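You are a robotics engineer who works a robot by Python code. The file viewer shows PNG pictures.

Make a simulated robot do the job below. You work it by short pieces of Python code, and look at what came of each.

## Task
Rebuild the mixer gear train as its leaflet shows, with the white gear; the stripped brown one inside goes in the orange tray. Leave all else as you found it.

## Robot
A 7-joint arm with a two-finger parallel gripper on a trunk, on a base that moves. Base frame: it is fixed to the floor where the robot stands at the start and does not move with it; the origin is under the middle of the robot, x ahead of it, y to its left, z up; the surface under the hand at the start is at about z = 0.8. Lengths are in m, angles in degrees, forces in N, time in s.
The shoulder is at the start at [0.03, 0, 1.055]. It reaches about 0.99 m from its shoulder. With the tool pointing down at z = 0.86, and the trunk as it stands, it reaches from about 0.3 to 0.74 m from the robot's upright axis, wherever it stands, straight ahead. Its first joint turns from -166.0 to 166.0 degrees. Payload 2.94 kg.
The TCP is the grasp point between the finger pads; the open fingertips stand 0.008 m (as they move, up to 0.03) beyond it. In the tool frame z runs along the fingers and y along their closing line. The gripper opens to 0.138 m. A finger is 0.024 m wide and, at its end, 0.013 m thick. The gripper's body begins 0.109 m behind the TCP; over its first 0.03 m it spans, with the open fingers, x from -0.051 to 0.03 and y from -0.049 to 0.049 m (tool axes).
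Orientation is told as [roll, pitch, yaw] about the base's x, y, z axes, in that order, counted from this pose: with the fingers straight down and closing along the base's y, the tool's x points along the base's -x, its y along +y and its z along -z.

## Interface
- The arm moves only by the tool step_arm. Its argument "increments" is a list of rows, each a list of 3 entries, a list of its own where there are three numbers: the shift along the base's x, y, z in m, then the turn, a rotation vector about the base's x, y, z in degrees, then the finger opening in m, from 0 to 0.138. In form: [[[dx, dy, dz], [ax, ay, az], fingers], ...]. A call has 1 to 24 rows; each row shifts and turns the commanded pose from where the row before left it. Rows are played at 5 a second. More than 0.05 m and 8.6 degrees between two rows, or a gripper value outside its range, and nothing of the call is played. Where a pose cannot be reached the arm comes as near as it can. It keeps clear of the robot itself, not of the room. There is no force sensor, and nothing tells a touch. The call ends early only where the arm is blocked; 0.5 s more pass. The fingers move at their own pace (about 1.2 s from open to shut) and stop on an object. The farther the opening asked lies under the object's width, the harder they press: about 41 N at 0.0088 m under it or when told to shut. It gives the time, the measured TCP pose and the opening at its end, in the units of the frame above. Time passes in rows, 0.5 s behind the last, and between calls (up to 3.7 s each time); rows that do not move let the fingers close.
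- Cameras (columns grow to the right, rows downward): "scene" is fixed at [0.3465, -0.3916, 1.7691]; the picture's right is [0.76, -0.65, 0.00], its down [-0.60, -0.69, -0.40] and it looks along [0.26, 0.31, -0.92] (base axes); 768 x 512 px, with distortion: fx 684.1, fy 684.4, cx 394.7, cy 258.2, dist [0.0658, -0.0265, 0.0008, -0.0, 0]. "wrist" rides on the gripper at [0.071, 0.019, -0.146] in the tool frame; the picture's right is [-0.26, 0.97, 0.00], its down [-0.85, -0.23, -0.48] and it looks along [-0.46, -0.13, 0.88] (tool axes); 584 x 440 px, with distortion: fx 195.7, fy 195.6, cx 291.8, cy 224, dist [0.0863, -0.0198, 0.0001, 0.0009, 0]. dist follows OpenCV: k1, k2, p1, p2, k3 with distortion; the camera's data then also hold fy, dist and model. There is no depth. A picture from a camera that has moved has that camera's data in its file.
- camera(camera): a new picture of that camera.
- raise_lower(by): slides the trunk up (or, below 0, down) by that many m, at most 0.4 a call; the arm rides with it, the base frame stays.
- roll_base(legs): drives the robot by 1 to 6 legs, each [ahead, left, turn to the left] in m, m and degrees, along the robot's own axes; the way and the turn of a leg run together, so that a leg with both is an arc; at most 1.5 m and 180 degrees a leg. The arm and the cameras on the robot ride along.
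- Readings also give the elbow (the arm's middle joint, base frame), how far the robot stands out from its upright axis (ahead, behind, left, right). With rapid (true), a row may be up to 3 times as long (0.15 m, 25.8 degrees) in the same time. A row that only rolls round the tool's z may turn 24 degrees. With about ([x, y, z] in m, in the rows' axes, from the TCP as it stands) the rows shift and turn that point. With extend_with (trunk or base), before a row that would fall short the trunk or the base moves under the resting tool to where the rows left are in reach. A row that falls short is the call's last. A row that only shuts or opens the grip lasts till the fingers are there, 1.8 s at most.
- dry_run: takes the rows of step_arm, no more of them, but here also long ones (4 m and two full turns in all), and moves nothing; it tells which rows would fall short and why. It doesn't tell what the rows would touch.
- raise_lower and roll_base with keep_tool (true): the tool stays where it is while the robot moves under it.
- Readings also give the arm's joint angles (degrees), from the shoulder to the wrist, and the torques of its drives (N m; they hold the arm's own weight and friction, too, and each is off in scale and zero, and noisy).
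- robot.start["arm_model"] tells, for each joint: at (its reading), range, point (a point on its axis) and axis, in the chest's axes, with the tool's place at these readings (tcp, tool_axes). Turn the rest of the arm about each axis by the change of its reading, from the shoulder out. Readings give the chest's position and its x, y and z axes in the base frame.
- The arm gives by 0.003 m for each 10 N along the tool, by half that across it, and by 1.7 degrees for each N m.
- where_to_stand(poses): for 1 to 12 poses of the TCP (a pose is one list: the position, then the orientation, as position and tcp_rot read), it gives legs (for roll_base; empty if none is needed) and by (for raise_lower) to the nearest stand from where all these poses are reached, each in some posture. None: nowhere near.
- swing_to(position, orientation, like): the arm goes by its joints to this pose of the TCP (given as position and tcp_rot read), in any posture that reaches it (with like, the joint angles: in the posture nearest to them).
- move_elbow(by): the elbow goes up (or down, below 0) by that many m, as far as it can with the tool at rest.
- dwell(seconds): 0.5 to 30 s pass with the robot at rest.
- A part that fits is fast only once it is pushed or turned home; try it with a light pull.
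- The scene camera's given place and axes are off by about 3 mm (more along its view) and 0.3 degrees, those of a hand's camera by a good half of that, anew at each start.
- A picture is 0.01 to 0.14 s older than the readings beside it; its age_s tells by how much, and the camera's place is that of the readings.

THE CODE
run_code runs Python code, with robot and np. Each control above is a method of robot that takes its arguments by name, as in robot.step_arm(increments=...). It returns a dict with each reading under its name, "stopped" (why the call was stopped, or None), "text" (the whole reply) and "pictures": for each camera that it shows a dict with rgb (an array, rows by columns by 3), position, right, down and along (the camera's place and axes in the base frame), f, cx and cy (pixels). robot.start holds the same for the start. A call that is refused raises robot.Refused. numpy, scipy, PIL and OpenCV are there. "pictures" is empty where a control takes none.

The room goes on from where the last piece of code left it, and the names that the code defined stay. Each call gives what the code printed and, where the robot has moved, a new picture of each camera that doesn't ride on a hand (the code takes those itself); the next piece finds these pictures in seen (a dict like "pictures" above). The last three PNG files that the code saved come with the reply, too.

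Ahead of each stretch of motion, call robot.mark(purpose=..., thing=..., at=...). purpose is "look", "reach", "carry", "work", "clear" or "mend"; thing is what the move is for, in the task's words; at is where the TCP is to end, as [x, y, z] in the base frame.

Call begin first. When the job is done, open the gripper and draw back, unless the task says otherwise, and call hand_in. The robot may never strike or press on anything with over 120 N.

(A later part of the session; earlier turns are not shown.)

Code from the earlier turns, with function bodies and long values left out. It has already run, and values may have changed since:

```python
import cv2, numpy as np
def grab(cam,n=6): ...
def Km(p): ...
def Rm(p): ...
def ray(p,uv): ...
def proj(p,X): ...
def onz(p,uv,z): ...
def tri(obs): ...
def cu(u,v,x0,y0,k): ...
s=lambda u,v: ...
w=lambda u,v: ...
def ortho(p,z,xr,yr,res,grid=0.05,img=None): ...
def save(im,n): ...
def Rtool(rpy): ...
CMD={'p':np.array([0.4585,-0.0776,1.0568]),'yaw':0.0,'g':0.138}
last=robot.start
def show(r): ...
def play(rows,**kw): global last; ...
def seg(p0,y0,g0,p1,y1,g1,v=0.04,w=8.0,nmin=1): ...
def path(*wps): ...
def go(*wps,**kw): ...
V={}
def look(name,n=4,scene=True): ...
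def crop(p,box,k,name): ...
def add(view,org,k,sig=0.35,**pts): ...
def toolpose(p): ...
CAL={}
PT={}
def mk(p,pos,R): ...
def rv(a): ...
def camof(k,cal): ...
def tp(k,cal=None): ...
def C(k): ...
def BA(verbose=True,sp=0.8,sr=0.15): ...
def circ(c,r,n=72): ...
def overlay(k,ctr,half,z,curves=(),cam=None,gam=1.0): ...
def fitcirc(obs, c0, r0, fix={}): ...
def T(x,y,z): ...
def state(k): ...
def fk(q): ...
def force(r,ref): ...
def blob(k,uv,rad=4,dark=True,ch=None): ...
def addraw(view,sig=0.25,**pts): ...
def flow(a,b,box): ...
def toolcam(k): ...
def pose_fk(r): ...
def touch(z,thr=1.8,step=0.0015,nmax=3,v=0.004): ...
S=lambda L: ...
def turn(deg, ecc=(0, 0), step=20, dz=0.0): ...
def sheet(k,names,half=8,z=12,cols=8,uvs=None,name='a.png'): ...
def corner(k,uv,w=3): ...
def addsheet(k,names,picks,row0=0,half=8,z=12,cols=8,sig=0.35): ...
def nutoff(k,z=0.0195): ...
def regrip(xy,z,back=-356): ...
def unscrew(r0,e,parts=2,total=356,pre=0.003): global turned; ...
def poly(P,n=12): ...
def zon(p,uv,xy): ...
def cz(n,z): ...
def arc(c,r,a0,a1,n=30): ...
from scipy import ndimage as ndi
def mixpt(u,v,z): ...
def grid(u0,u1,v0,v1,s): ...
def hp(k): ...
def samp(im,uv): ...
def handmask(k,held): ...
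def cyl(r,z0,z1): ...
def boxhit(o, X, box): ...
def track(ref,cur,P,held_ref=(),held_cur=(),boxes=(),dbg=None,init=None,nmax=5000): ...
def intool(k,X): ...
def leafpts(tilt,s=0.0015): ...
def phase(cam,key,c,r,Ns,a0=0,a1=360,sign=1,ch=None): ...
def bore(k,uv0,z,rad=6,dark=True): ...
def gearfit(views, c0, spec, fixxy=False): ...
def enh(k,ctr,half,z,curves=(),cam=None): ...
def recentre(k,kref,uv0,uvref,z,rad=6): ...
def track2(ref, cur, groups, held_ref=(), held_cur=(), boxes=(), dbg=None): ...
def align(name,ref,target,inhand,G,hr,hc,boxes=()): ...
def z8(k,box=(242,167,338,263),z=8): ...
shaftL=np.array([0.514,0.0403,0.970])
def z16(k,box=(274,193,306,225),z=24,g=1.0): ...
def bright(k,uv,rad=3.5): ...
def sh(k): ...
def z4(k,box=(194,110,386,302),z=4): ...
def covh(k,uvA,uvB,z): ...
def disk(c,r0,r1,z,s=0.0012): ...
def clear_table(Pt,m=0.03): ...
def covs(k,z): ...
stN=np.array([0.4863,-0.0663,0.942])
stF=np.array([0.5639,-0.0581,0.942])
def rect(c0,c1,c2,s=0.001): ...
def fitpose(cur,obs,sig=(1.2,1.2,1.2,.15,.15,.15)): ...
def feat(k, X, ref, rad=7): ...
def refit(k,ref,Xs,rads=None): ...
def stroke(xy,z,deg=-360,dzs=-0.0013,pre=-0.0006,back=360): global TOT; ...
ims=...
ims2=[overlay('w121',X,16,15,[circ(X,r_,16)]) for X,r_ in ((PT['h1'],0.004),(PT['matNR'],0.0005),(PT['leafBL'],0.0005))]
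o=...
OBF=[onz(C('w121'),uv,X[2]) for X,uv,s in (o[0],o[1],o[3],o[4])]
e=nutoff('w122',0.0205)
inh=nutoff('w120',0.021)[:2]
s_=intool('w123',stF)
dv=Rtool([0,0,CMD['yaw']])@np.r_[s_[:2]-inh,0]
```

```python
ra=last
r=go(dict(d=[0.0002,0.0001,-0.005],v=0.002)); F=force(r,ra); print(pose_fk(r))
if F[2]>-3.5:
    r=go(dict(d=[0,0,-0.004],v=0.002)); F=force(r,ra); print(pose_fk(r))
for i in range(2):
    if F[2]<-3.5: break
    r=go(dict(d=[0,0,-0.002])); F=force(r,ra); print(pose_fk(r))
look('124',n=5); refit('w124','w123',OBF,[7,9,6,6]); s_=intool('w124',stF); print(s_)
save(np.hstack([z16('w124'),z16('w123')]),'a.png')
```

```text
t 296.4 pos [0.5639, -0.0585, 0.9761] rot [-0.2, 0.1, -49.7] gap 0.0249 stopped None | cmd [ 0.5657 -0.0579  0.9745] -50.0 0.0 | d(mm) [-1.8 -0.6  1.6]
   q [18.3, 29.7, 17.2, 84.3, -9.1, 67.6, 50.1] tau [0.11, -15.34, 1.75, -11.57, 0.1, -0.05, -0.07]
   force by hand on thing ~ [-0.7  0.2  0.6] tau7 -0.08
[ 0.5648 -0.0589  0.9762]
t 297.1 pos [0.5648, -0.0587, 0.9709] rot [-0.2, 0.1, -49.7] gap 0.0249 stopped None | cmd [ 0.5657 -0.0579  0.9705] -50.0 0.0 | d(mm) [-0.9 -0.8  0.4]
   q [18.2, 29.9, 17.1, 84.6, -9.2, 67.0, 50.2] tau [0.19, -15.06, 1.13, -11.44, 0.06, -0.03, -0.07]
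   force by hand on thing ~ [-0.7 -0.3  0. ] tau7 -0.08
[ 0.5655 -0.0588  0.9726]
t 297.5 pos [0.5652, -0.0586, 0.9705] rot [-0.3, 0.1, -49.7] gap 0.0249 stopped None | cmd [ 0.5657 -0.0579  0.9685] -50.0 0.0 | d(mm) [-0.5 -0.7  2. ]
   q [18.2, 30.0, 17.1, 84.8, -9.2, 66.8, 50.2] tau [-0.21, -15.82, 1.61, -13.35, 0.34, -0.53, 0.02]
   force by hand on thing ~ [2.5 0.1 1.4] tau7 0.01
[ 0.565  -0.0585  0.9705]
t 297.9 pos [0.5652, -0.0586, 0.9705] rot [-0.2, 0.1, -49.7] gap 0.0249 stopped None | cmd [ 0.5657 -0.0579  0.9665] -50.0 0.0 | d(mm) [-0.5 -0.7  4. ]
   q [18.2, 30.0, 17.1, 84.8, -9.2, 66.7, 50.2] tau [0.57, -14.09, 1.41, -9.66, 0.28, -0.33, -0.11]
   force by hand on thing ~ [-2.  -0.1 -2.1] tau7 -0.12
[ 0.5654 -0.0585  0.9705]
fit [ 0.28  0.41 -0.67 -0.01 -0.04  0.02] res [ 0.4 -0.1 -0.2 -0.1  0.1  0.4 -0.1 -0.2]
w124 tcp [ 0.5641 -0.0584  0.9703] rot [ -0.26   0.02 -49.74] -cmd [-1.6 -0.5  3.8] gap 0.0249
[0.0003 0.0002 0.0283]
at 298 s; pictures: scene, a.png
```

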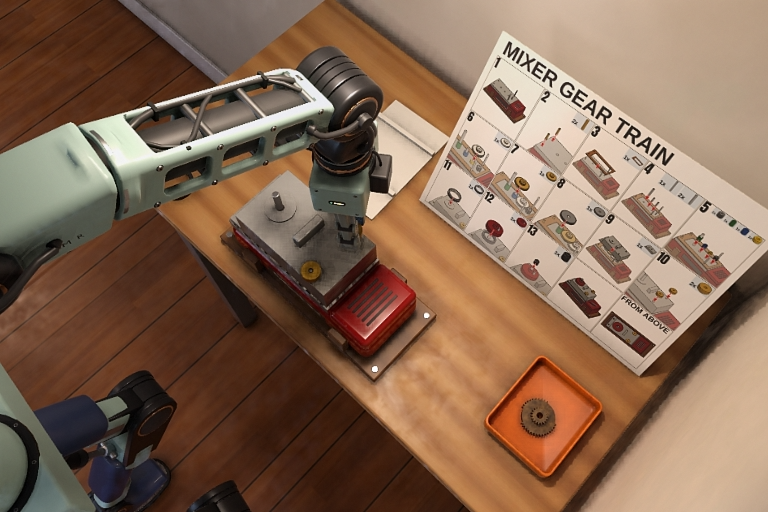

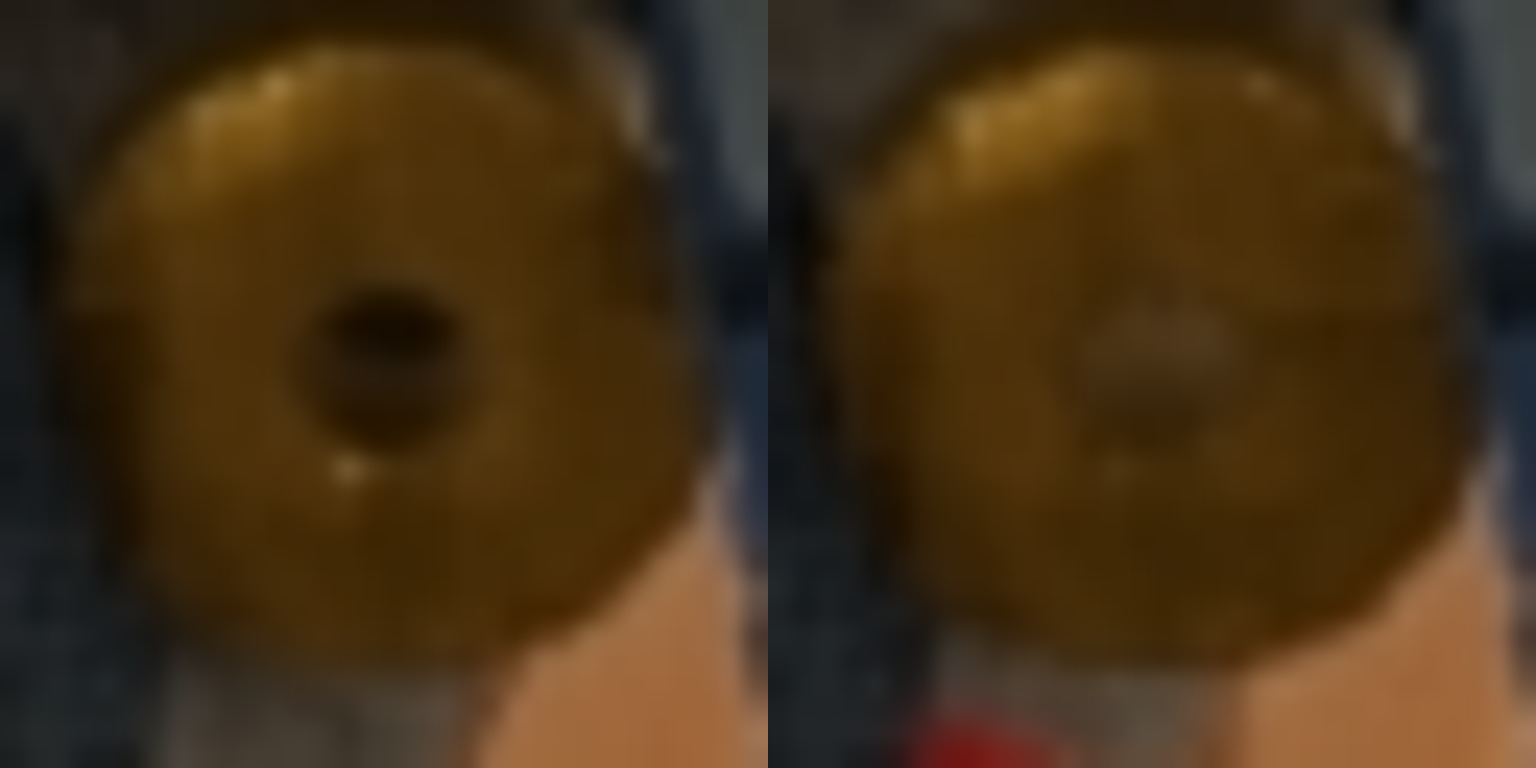

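```python
robot.mark(purpose='work',thing='thumb nut',at=[0.564,-0.0581,0.9645])
go(dict(p=[0.5648,-0.058,0.9668],yaw=-58))
r=turn(-124,step=21,dz=-0.0004); TOT=132; print(pose_fk(r),r['joint torques'][6])
look('125',n=5,scene=False); nutoff('w125',0.021)
r0,r=stroke((0.5642,-0.058),0.9680)
look('126',n=5); nutoff('w126'); state('w126')
save(np.hstack([z16('w125'),z16('w126')]),'a.png')
```

```text
t 298.5 pos [0.5651, -0.0587, 0.9705] rot [-0.1, 0.1, -57.9] gap 0.0249 stopped None | cmd [ 0.5648 -0.058   0.9668] -58.0 0.0 | d(mm) [ 0.3 -0.7  3.7]
   q [17.0, 29.8, 15.2, 84.9, -8.2, 66.5, 57.5] tau [-0.17, -14.14, 1.46, -10.45, 0.37, -0.36, 0.0]
t 300.1 pos [0.5648, -0.0584, 0.9704] rot [0.0, 0.2, 178.0] gap 0.0249 stopped None | cmd [ 0.5648 -0.058   0.9664] -182.0 0.0 | d(mm) [ 0.  -0.4  4. ]
   q [-0.7, 29.1, -9.9, 85.3, 5.4, 65.8, 171.8] tau [0.93, -12.34, -1.03, -9.62, -0.16, -0.49, -0.05]
[ 0.5652 -0.0583  0.9704] -0.05
nut in tool [0.0011 0.0002 0.021 ] [289.6348 207.6922]
t 300.8 pos [0.5629, -0.0598, 0.9665] rot [-0.1, 0.2, 178.0] gap 0.0372 stopped None | cmd [ 0.5642 -0.058   0.968 ] -182.0 0.037 | d(mm) [-1.3 -1.8 -1.5]
   q [-0.6, 29.2, -9.9, 85.6, 5.4, 65.6, 171.7] tau [-0.02, -15.22, -0.46, -11.68, 0.07, -0.02, 0.03]
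t 304.3 pos [0.5625, -0.0597, 0.968] rot [0.1, 0.1, 178.4] gap 0.0372 stopped None | cmd [ 0.5642 -0.058   0.968 ] 178.0 0.037 | d(mm) [-1.7 -1.7  0. ]
   q [46.5, 44.7, 65.0, 85.6, -41.1, 76.1, -156.3] tau [0.39, -13.79, 5.49, -9.58, 0.08, 0.03, -0.03]
t 305.0 pos [0.5623, -0.0588, 0.9694] rot [-0.1, -0.1, 177.9] gap 0.0247 stopped None | cmd [ 0.5642 -0.058   0.968 ] 178.0 0.0 | d(mm) [-1.9 -0.8  1.4]
   q [46.4, 44.6, 65.0, 85.6, -40.8, 76.1, -155.9] tau [1.16, -14.01, 4.67, -10.39, -0.65, 0.25, -0.05]
[ 0.5623 -0.0584  0.97  ]
nut in tool [0.0033 0.0004 0.0195] [289.2069 206.1941]
t 308.6 pos [0.562, -0.0578, 0.9683] rot [0.0, -0.1, 177.8] gap 0.0247 stopped None | cmd [ 0.5642 -0.058   0.9661] -182.0 0.0 | d(mm) [-2.2  0.2  2.2]
   q [-0.2, 29.0, -9.2, 85.6, 4.8, 65.8, 172.2] tau [0.57, -15.17, -1.42, -12.4, -0.25, -0.39, 0.03]
TOT 492 [ 0.563  -0.0592  0.9692] tau7 0.03 gap 0.0247
nut in tool [0.0029 0.0001 0.0195] [289.014  206.6469]
w126 tcp [ 0.5633 -0.0584  0.969 ] rot [ -0.2   -0.07 178.04] -cmd [-0.9 -0.4  2.9] gap 0.0247
at 309 s; pictures: scene, a.png
```

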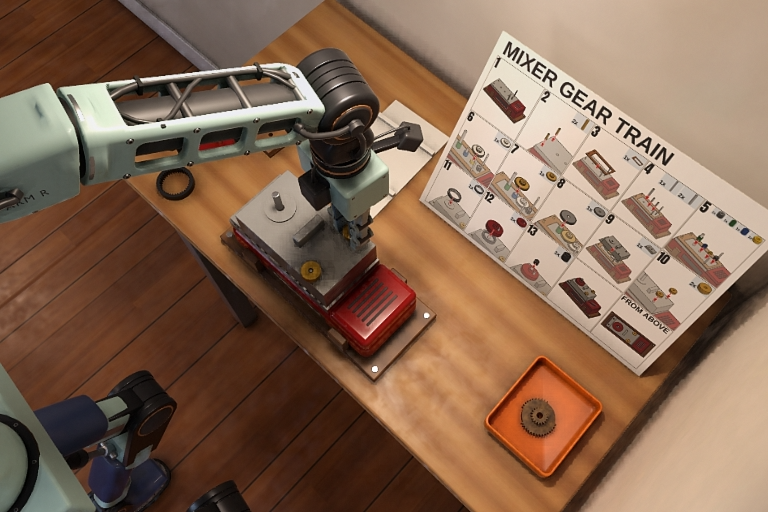

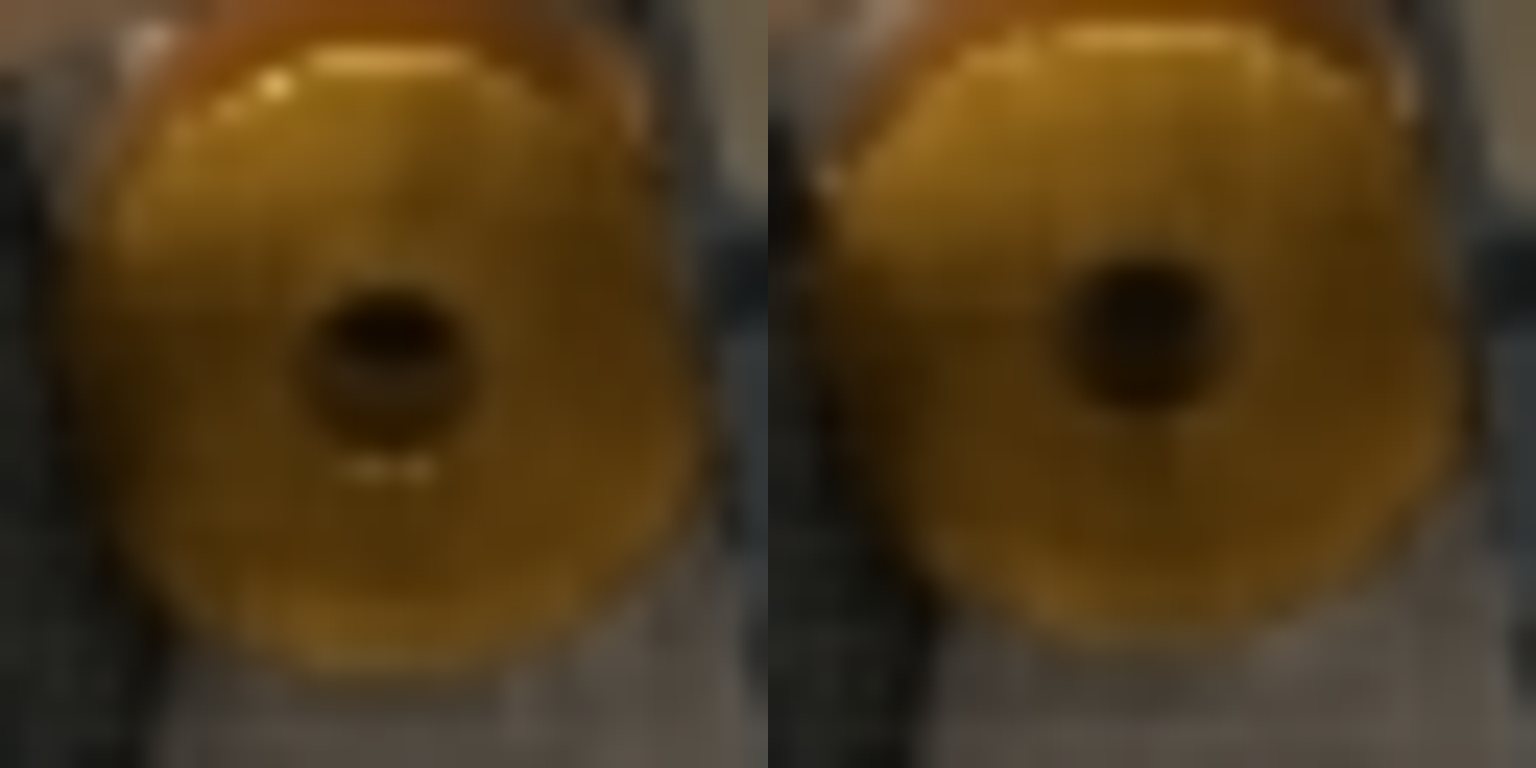

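```python
r0,r=stroke((0.5652,-0.0578),0.9664)
r0,r=stroke((0.5652,-0.0578),0.9652)
look('127',n=5); nutoff('w127'); state('w127')
save(np.hstack([z16('w127'),z16('w39')]),'a.png')
```

```text
t 309.3 pos [0.5641, -0.0593, 0.9682] rot [0.0, -0.2, 177.7] gap 0.0371 stopped None | cmd [ 0.5652 -0.0578  0.9664] -182.0 0.037 | d(mm) [-1.1 -1.5  1.8]
   q [-0.2, 29.4, -9.2, 85.2, 4.9, 65.9, 172.3] tau [0.56, -15.71, -0.22, -11.17, 0.08, -0.09, -0.17]
t 312.7 pos [0.5638, -0.0598, 0.9683] rot [0.1, 0.2, 178.3] gap 0.0371 stopped None | cmd [ 0.5652 -0.0578  0.9664] 178.0 0.037 | d(mm) [-1.4 -2.   1.9]
   q [46.3, 45.0, 65.2, 85.5, -41.6, 76.0, -155.8] tau [-0.06, -14.3, 5.48, -9.61, 0.14, -0.09, -0.01]
t 313.5 pos [0.5642, -0.059, 0.9675] rot [0.0, 0.2, 178.3] gap 0.0248 stopped None | cmd [ 0.5652 -0.0578  0.9664] 178.0 0.0 | d(mm) [-1.  -1.2  1.1]
   q [46.4, 45.0, 65.2, 85.6, -41.5, 75.8, -155.7] tau [0.91, -14.41, 4.72, -9.39, -0.31, 0.65, -0.01]
[ 0.5647 -0.0589  0.968 ]
nut in tool [0.0003 0.     0.0195] [289.7184 209.1779]
t 316.9 pos [0.5641, -0.0582, 0.9669] rot [-0.2, 0.2, 177.8] gap 0.0248 stopped None | cmd [ 0.5652 -0.0578  0.9645] -182.0 0.0 | d(mm) [-1.1 -0.4  2.4]
   q [-1.5, 29.3, -11.1, 85.8, 6.1, 65.3, 171.5] tau [0.68, -16.34, -1.6, -11.87, -0.52, 0.36, -0.04]
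TOT 852 [ 0.5642 -0.0588  0.9664] tau7 -0.04 gap 0.0248
t 317.6 pos [0.5648, -0.0589, 0.9676] rot [0.0, 0.2, 178.1] gap 0.0373 stopped None | cmd [ 0.5652 -0.0578  0.9652] -182.0 0.037 | d(mm) [-0.4 -1.1  2.4]
   q [-1.3, 29.2, -11.0, 85.8, 6.0, 65.4, 171.1] tau [0.36, -15.28, -0.61, -11.94, 0.03, 0.05, -0.08]
t 321.0 pos [0.5642, -0.0584, 0.9671] rot [0.1, 0.2, 178.1] gap 0.0373 stopped None | cmd [ 0.5652 -0.0578  0.9652] 178.0 0.037 | d(mm) [-1.  -0.6  1.9]
   q [46.1, 44.7, 64.6, 85.7, -41.2, 75.5, -155.7] tau [0.15, -14.32, 5.66, -9.99, 0.17, 0.03, 0.0]
t 321.7 pos [0.5642, -0.0587, 0.967] rot [-0.1, 0.1, 178.1] gap 0.0251 stopped None | cmd [ 0.5652 -0.0578  0.9652] 178.0 0.0 | d(mm) [-1.  -0.9  1.8]
   q [46.0, 44.9, 64.6, 85.4, -41.0, 75.8, -155.9] tau [-0.41, -14.4, 5.73, -9.18, 0.22, 0.2, -0.02]
[ 0.5645 -0.0581  0.9671]
nut in tool [0.0006 0.0003 0.0195] [289.8792 208.817 ]
t 325.1 pos [0.5637, -0.0582, 0.9667] rot [0.1, 0.2, 178.2] gap 0.0246 stopped None | cmd [ 0.5652 -0.0578  0.9633] -182.0 0.0 | d(mm) [-1.5 -0.4  3.4]
   q [-0.6, 29.3, -9.6, 85.8, 5.1, 65.2, 171.9] tau [0.5, -15.9, -0.43, -11.52, 0.08, -0.1, -0.11]
TOT 1212 [ 0.5643 -0.0581  0.9655] tau7 -0.11 gap 0.0246
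nut in tool [0.0002 0.0005 0.0195] [290.224  209.1648]
w127 tcp [ 0.5642 -0.0581  0.966 ] rot [ -0.15   0.23 178.03] -cmd [-1.  -0.3  2.7] gap 0.0246
at 325 s; pictures: scene, a.png
```

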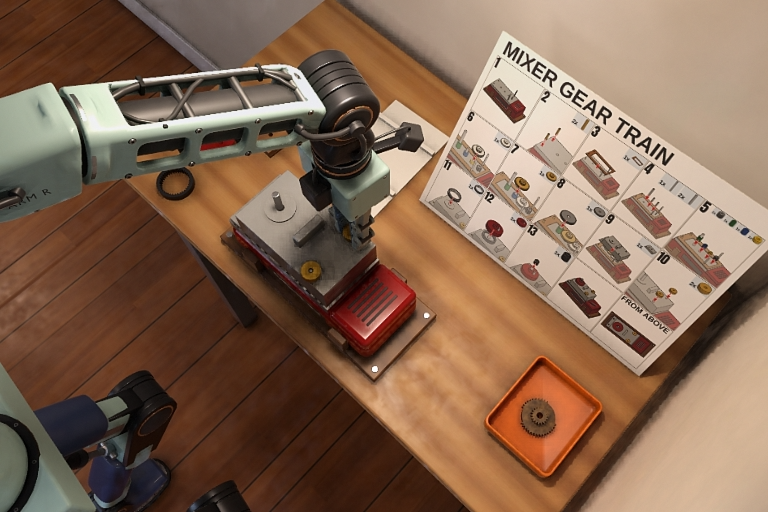

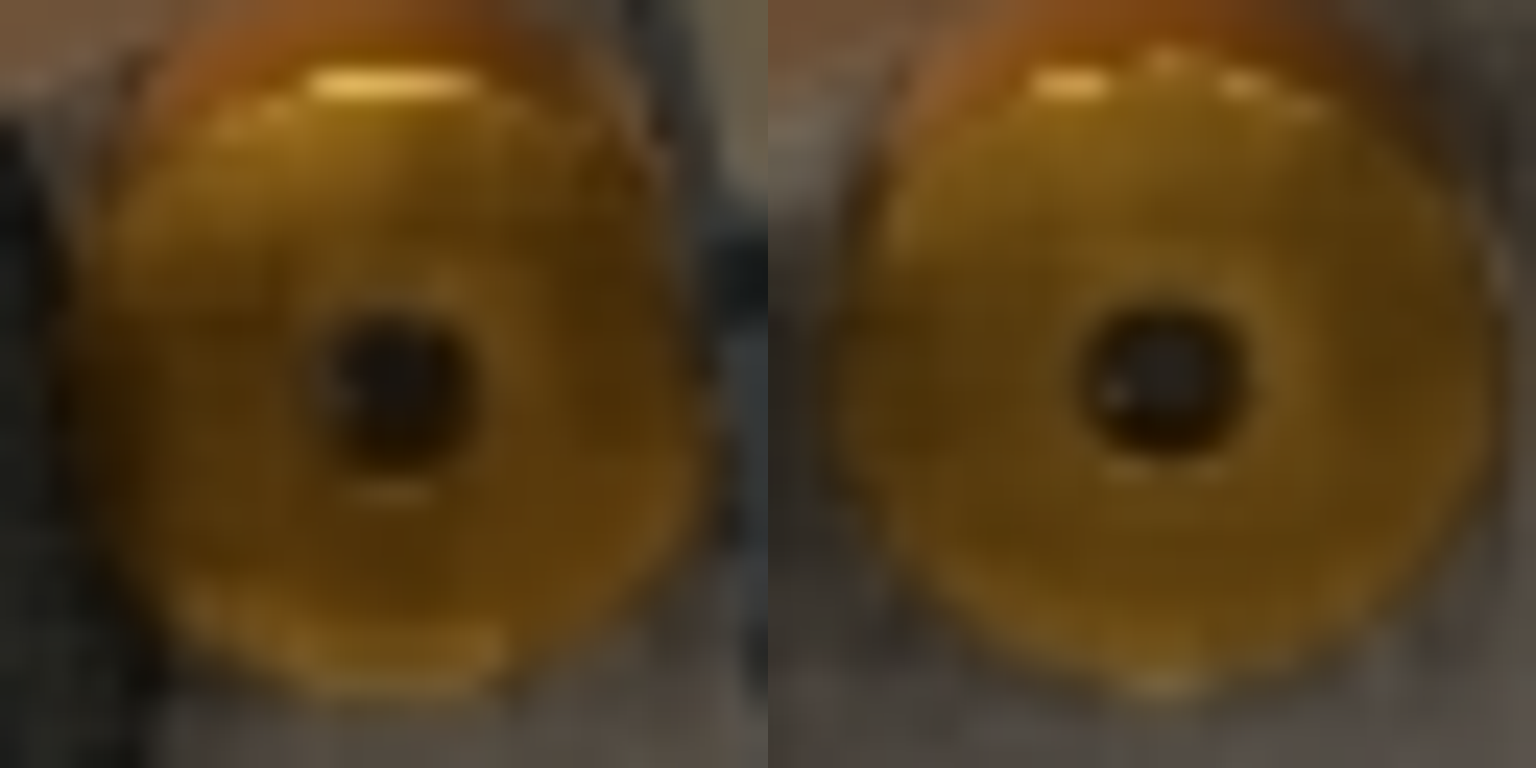

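```python
r0,e=regrip((0.5652,-0.0578),0.9642,360)
r=turn(-204,step=24,dz=-0.0012); TOT+=204
print('TOT',TOT,pose_fk(r),'tau7',r['joint torques'][6],'gap',r['finger_gap'])
for i in range(10):
    t7=r['joint torques'][6]
    if t7>0.33: break
    dg=18 if t7<0.08 else 8
    r=turn(-dg,step=18,dz=-0.0012*dg/360); TOT+=dg
    print('TOT',TOT,pose_fk(r),'tau7',r['joint torques'][6],'gap',r['finger_gap'],'yaw lag',round((r['tcp_rot'][2]-CMD['yaw']+180)%360-180,2))
look('128',n=5); nutoff('w128'); state('w128')
save(np.hstack([z16('w128'),z16('w116')]),'a.png')
```

```text
t 325.7 pos [0.5635, -0.0588, 0.9659] rot [0.2, 0.2, 178.2] gap 0.0372 stopped None | cmd [ 0.5652 -0.0578  0.9642] -182.0 0.037 | d(mm) [-1.7 -1.   1.7]
   q [-0.6, 29.2, -9.6, 85.7, 5.1, 65.3, 172.0] tau [0.0, -15.44, -0.47, -11.68, 0.06, -0.06, -0.12]
t 329.2 pos [0.5659, -0.0583, 0.9669] rot [0.0, 0.2, 178.3] gap 0.0372 stopped None | cmd [ 0.5652 -0.0578  0.9642] 178.0 0.037 | d(mm) [ 0.7 -0.5  2.7]
   q [46.2, 45.2, 65.2, 85.5, -41.7, 75.9, -155.6] tau [0.48, -14.57, 5.93, -9.4, 0.21, 0.09, -0.04]
t 329.9 pos [0.5659, -0.0585, 0.9669] rot [0.0, 0.2, 178.3] gap 0.0248 stopped None | cmd [ 0.5652 -0.0578  0.9642] 178.0 0.0 | d(mm) [ 0.7 -0.7  2.7]
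   q [46.2, 45.2, 65.2, 85.5, -41.6, 75.9, -155.7] tau [0.03, -14.14, 5.97, -9.05, 0.33, -0.09, -0.02]
[ 0.565  -0.0577  0.967 ]
nut in tool [-0.0001  0.      0.0195] [289.829  209.5561]
t 332.1 pos [0.5639, -0.0572, 0.966] rot [0.1, 0.1, -26.0] gap 0.0248 stopped None | cmd [ 0.5652 -0.0578  0.963 ] -26.0 0.0 | d(mm) [-1.3  0.6  3. ]
   q [21.3, 30.7, 21.6, 85.4, -11.8, 66.4, 28.3] tau [0.27, -16.06, 1.32, -12.44, -0.07, -0.6, -0.02]
TOT 1416 [ 0.5642 -0.058   0.9656] tau7 -0.02 gap 0.0248
t 332.8 pos [0.564, -0.0571, 0.9659] rot [-0.1, 0.2, -44.2] gap 0.0248 stopped None | cmd [ 0.5652 -0.0578  0.9629] -44.0 0.0 | d(mm) [-1.2  0.7  3. ]
   q [18.5, 30.2, 17.5, 85.4, -9.4, 66.1, 44.8] tau [0.5, -15.7, 0.59, -13.49, -0.16, -0.6, 0.05]
TOT 1434 [ 0.5642 -0.0578  0.9656] tau7 0.05 gap 0.0248 yaw lag -0.2
t 333.5 pos [0.5642, -0.057, 0.9659] rot [0.0, 0.1, -62.2] gap 0.0248 stopped None | cmd [ 0.5652 -0.0578  0.9629] -62.0 0.0 | d(mm) [-1.   0.8  3. ]
   q [15.8, 29.8, 13.5, 85.4, -7.1, 65.9, 61.0] tau [0.78, -16.32, -0.15, -12.77, -0.33, -0.28, 0.28]
TOT 1452 [ 0.5641 -0.0581  0.9657] tau7 0.28 gap 0.0248 yaw lag -0.2
t 334.0 pos [0.5643, -0.057, 0.9659] rot [0.1, 0.2, -69.4] gap 0.0248 stopped None | cmd [ 0.5652 -0.0578  0.9629] -70.0 0.0 | d(mm) [-0.9  0.8  3. ]
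   q [14.7, 29.7, 11.9, 85.3, -6.1, 65.8, 67.5] tau [1.07, -15.8, -0.84, -12.86, -0.44, -0.29, 0.36]
TOT 1460 [ 0.5649 -0.0578  0.9661] tau7 0.36 gap 0.0248 yaw lag 0.6
nut in tool [-0.      0.      0.0195] [289.7931 209.479 ]
w128 tcp [ 0.5639 -0.0572  0.9664] rot [ -0.16   0.29 -69.27] -cmd [-1.3  0.6  3.5] gap 0.0248
at 334 s; pictures: scene, a.png
```

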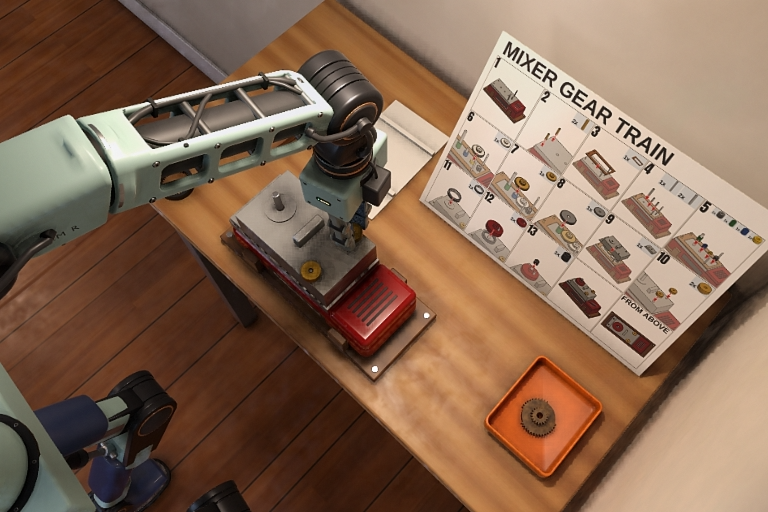

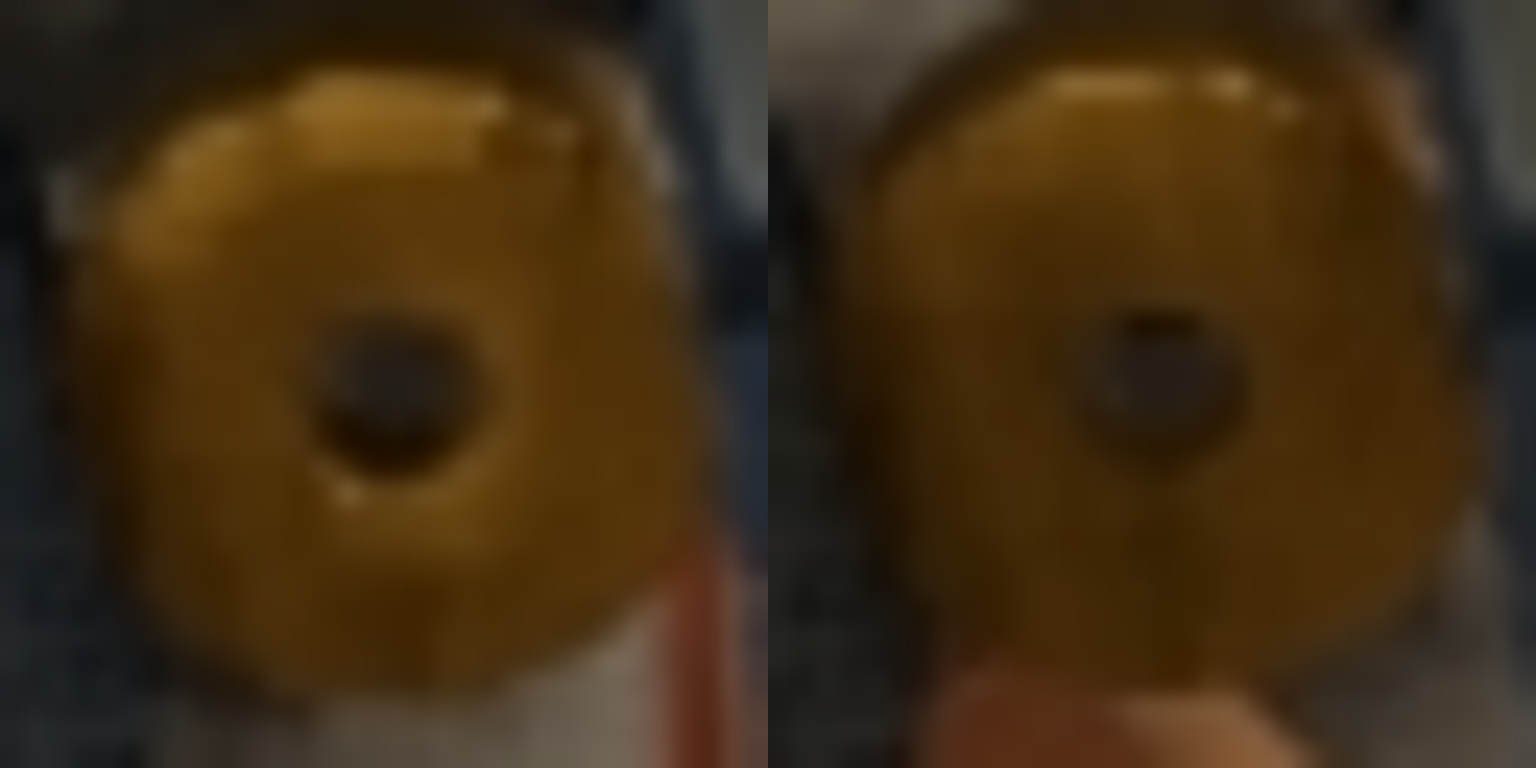

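```python
r=turn(-5,step=5); TOT+=5; print('tau7',r['joint torques'][6],r['finger_gap'])
ra=last; z0=pose_fk(last)[2]
r=go(dict(p=[CMD['p'][0],CMD['p'][1],0.9695],yaw=CMD['yaw']+0.5,v=0.0035)); F=force(r,ra); print(pose_fk(r),pose_fk(r)[2]-z0)
look('129',n=5,scene=False); nutoff('w129')
save(np.hstack([z8('w129'),z8('w128')]),'a.png')
for k in ['w19','w20','w21','w22','w23','w24']: print(k,V[k]['cmd'],V[k]['gap']); state(k)
save(np.vstack([np.hstack([z8(k,(226,150,354,278),4) for k in ('w19','w20','w21')]),np.hstack([z8(k,(226,150,354,278),4) for k in ('w22','w23','w24')])]),'b.png')
```

```text
t 334.5 pos [0.5643, -0.0571, 0.9659] rot [0.1, 0.2, -74.4] gap 0.0251 stopped None | cmd [ 0.5652 -0.0578  0.9629] -75.0 0.0 | d(mm) [-0.9  0.7  3. ]
   q [14.0, 29.5, 10.8, 85.5, -5.5, 65.6, 72.1] tau [1.06, -16.29, -0.65, -12.51, -0.41, -0.11, 0.48]
tau7 0.48 0.0251
t 335.2 pos [0.5643, -0.0572, 0.9659] rot [0.0, 0.3, -74.6] gap 0.0251 stopped None | cmd [ 0.5652 -0.0578  0.9695] -74.5 0.0 | d(mm) [-0.9  0.6 -3.6]
   q [14.0, 29.3, 10.7, 85.6, -5.3, 65.6, 72.2] tau [1.7, -20.97, 0.16, -17.77, -0.57, 0.07, 0.04]
   force by hand on thing ~ [ 3.3 -0.6  9.4] tau7 -0.44
[ 0.564  -0.0583  0.9673] 0.0012221612860544573
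nut in tool [0.0001 0.0005 0.0195] [290.2544 209.2545]
w19 {'p': array([0.5157, 0.0406, 0.963 ]), 'yaw': -84.00000000000003, 'g': 0.076} 0.0765
w19 tcp [0.5144 0.0381 0.9612] rot [ -0.39   0.1  -84.11] -cmd [-1.3 -2.5 -1.8] gap 0.0765
w20 {'p': array([0.5153, 0.0416, 0.963 ]), 'yaw': -84.00000000000003, 'g': 0.0} 0.0562
w20 tcp [0.5146 0.041  0.9624] rot [ -0.42   0.03 -84.04] -cmd [-0.7 -0.6 -0.6] gap 0.0562
w21 {'p': array([0.5153, 0.0416, 0.968 ]), 'yaw': -84.00000000000003, 'g': 0.0} 0.0562
w21 tcp [0.5151 0.041  0.9665] rot [ -0.4    0.07 -83.98] -cmd [-0.2 -0.6 -1.5] gap 0.0562
w22 {'p': array([0.44 , 0.25 , 0.839]), 'yaw': -84.00000000000003, 'g': 0.0} 0.0562
w22 tcp [0.4384 0.2506 0.8385] rot [ -0.4    0.08 -83.98] -cmd [-1.6  0.6 -0.5] gap 0.0562
w23 {'p': array([0.44  , 0.25  , 0.8293]), 'yaw': -84.00000000000003, 'g': 0.0} 0.0562
w23 tcp [0.4397 0.2509 0.8301] rot [ -0.29   0.12 -83.98] -cmd [-0.3  0.9  0.8] gap 0.0562
w24 {'p': array([0.44  , 0.25  , 0.8293]), 'yaw': -84.00000000000003, 'g': 0.074} 0.0734
w24 tcp [0.4405 0.2514 0.8282] rot [ -0.38   0.07 -84.  ] -cmd [ 0.5  1.4 -1.1] gap 0.0734
at 335 s; pictures: scene, a.png, b.png
```

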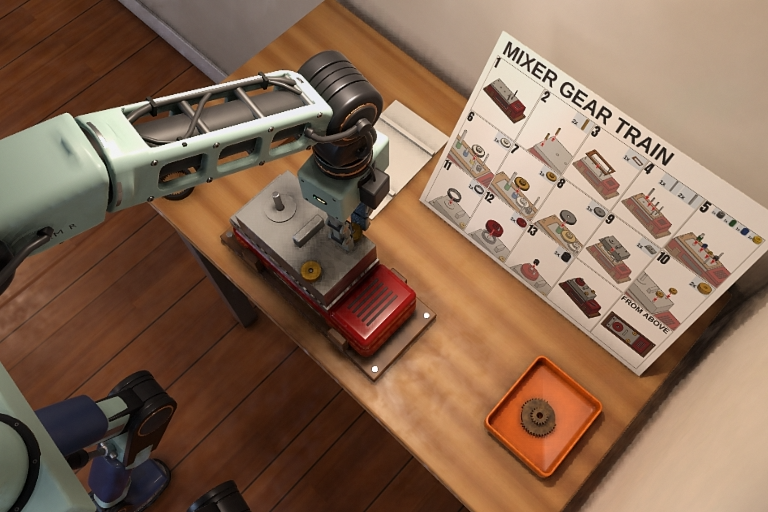

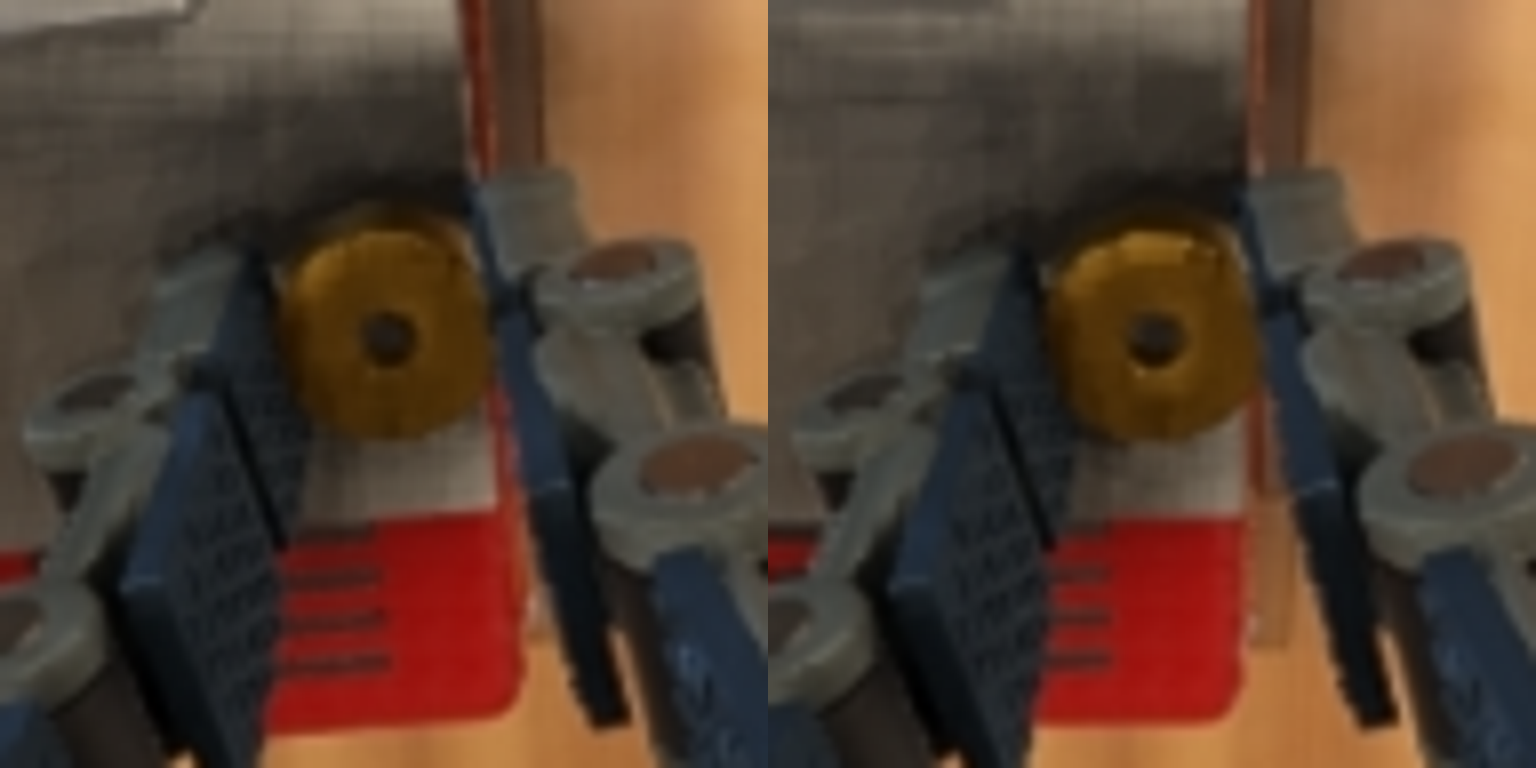

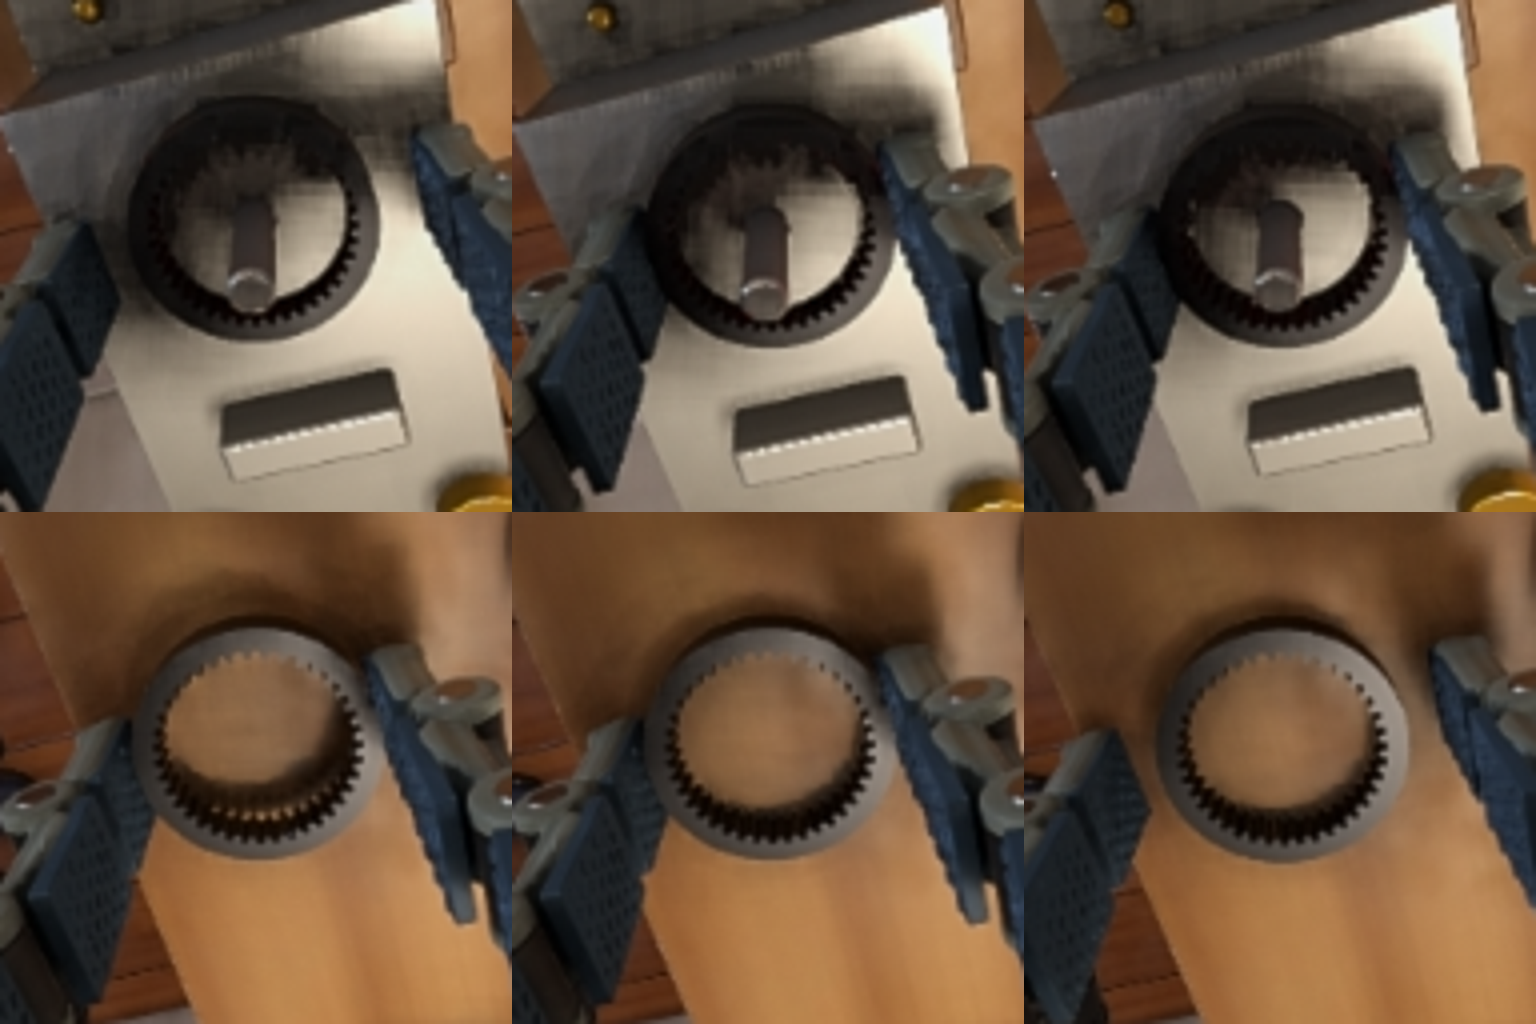

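```python
robot.mark(purpose='clear',thing='thumb nut',at=[0.564,-0.056,0.995])
go(dict(p=[0.5652,-0.0578,0.966]),dict(g=0.04),dict(p=[0.564,-0.056,0.995],v=0.02))
robot.mark(purpose='reach',thing='ring gear',at=[0.44,0.2505,0.8305])
go(dict(p=[0.548,-0.015,1.018],yaw=-78,g=0.05),dict(p=[0.50,0.10,1.015],yaw=-84,g=0.074),dict(p=[0.452,0.222,0.93]),dict(p=[0.44,0.251,0.862],v=0.03))
look('130',n=5)
print(pose_fk(last))
def ringfit(k,c0,z,r=0.0283,w=2.5):
    # fit the outer edge of the ring's top face, lower image half (no side wall there) + sides
    tc=toolcam(k); im=V[k]['f32'].astype(float); col=im[...,0]-im[...,2]; g=ndi.gaussian_filter(col,0.6)
    best=None; th=np.radians(np.arange(100,290,4))
    def sc(x):
        o=np.c_[x[0]+(r+0.0008)*np.cos(th),x[1]+(r+0.0008)*np.sin(th),np.full(len(th),z)]; i=np.c_[x[0]+(r-0.0008)*np.cos(th),x[1]+(r-0.0008)*np.sin(th),np.full(len(th),z)]
        return np.mean(samp(g,proj(tc,o))-samp(g,proj(tc,i)))
    S=[(sc([c0[0]+dx,c0[1]+dy]),c0[0]+dx,c0[1]+dy) for dx in np.arange(-.005,.005,.0002) for dy in np.arange(-.005,.005,.0002)]
    b=max(S); print(k,'ring centre in tool',np.round(b[1:],4),round(b[0],1)); return np.array(b[1:])
c24=ringfit('w24',(0,0),0.0195); c22=ringfit('w22',(0,0),0.0195)
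zt=pose_fk(last)[2]-(0.8301-0.0195); c=ringfit('w130',(0,0),zt)
save(np.hstack([overlay('w130',(290,205),48,8,[circ([c[0],c[1],zt],0.0283,48)],cam={**toolcam('w130'),'rgb':V['w130']['rgb']}),overlay('w24',(290,205),48,8,[circ([c24[0],c24[1],0.0195],0.0283,48)],cam={**toolcam('w24'),'rgb':V['w24']['rgb']})]),'a.png')
save(np.hstack([overlay('s130',[0.52,-0.01,0.94],96,4),overlay('s23',[0.52,-0.01,0.94],96,4)]),'b.png')
```

```text
t 336.5 pos [0.5619, -0.0582, 0.9989] rot [0.1, 0.0, -74.8] gap 0.0401 stopped None | cmd [ 0.564 -0.056  0.995] -74.5 0.04 | d(mm) [-2.1 -2.2  3.9]
   q [13.6, 27.5, 10.5, 83.0, -5.1, 69.9, 72.2] tau [0.47, -14.44, 0.9, -12.22, 0.12, 0.05, 0.04]
t 339.6 pos [0.4374, 0.2501, 0.8634] rot [-0.1, -0.3, -83.9] gap 0.074 stopped None | cmd [0.44  0.251 0.862] -84.0 0.074 | d(mm) [-2.6 -0.9  1.4]
   q [-18.9, 29.8, 16.0, 105.1, -11.0, 46.8, 124.5] tau [0.43, -14.37, 1.89, -9.22, 0.18, -0.09, -0.12]
[0.4384 0.2499 0.8631]
w24 ring centre in tool [-0.002 -0.   ] 24.3
w22 ring centre in tool [-0.0014  0.0002] 19.4
w130 ring centre in tool [-0.0012  0.0032] 23.9
w130 crop org (242, 157) zoom 8
w24 crop org (242, 157) zoom 8
s130 crop org (208, 130) zoom 4
s23 crop org (208, 130) zoom 4
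at 340 s; pictures: scene, a.png, b.png
```

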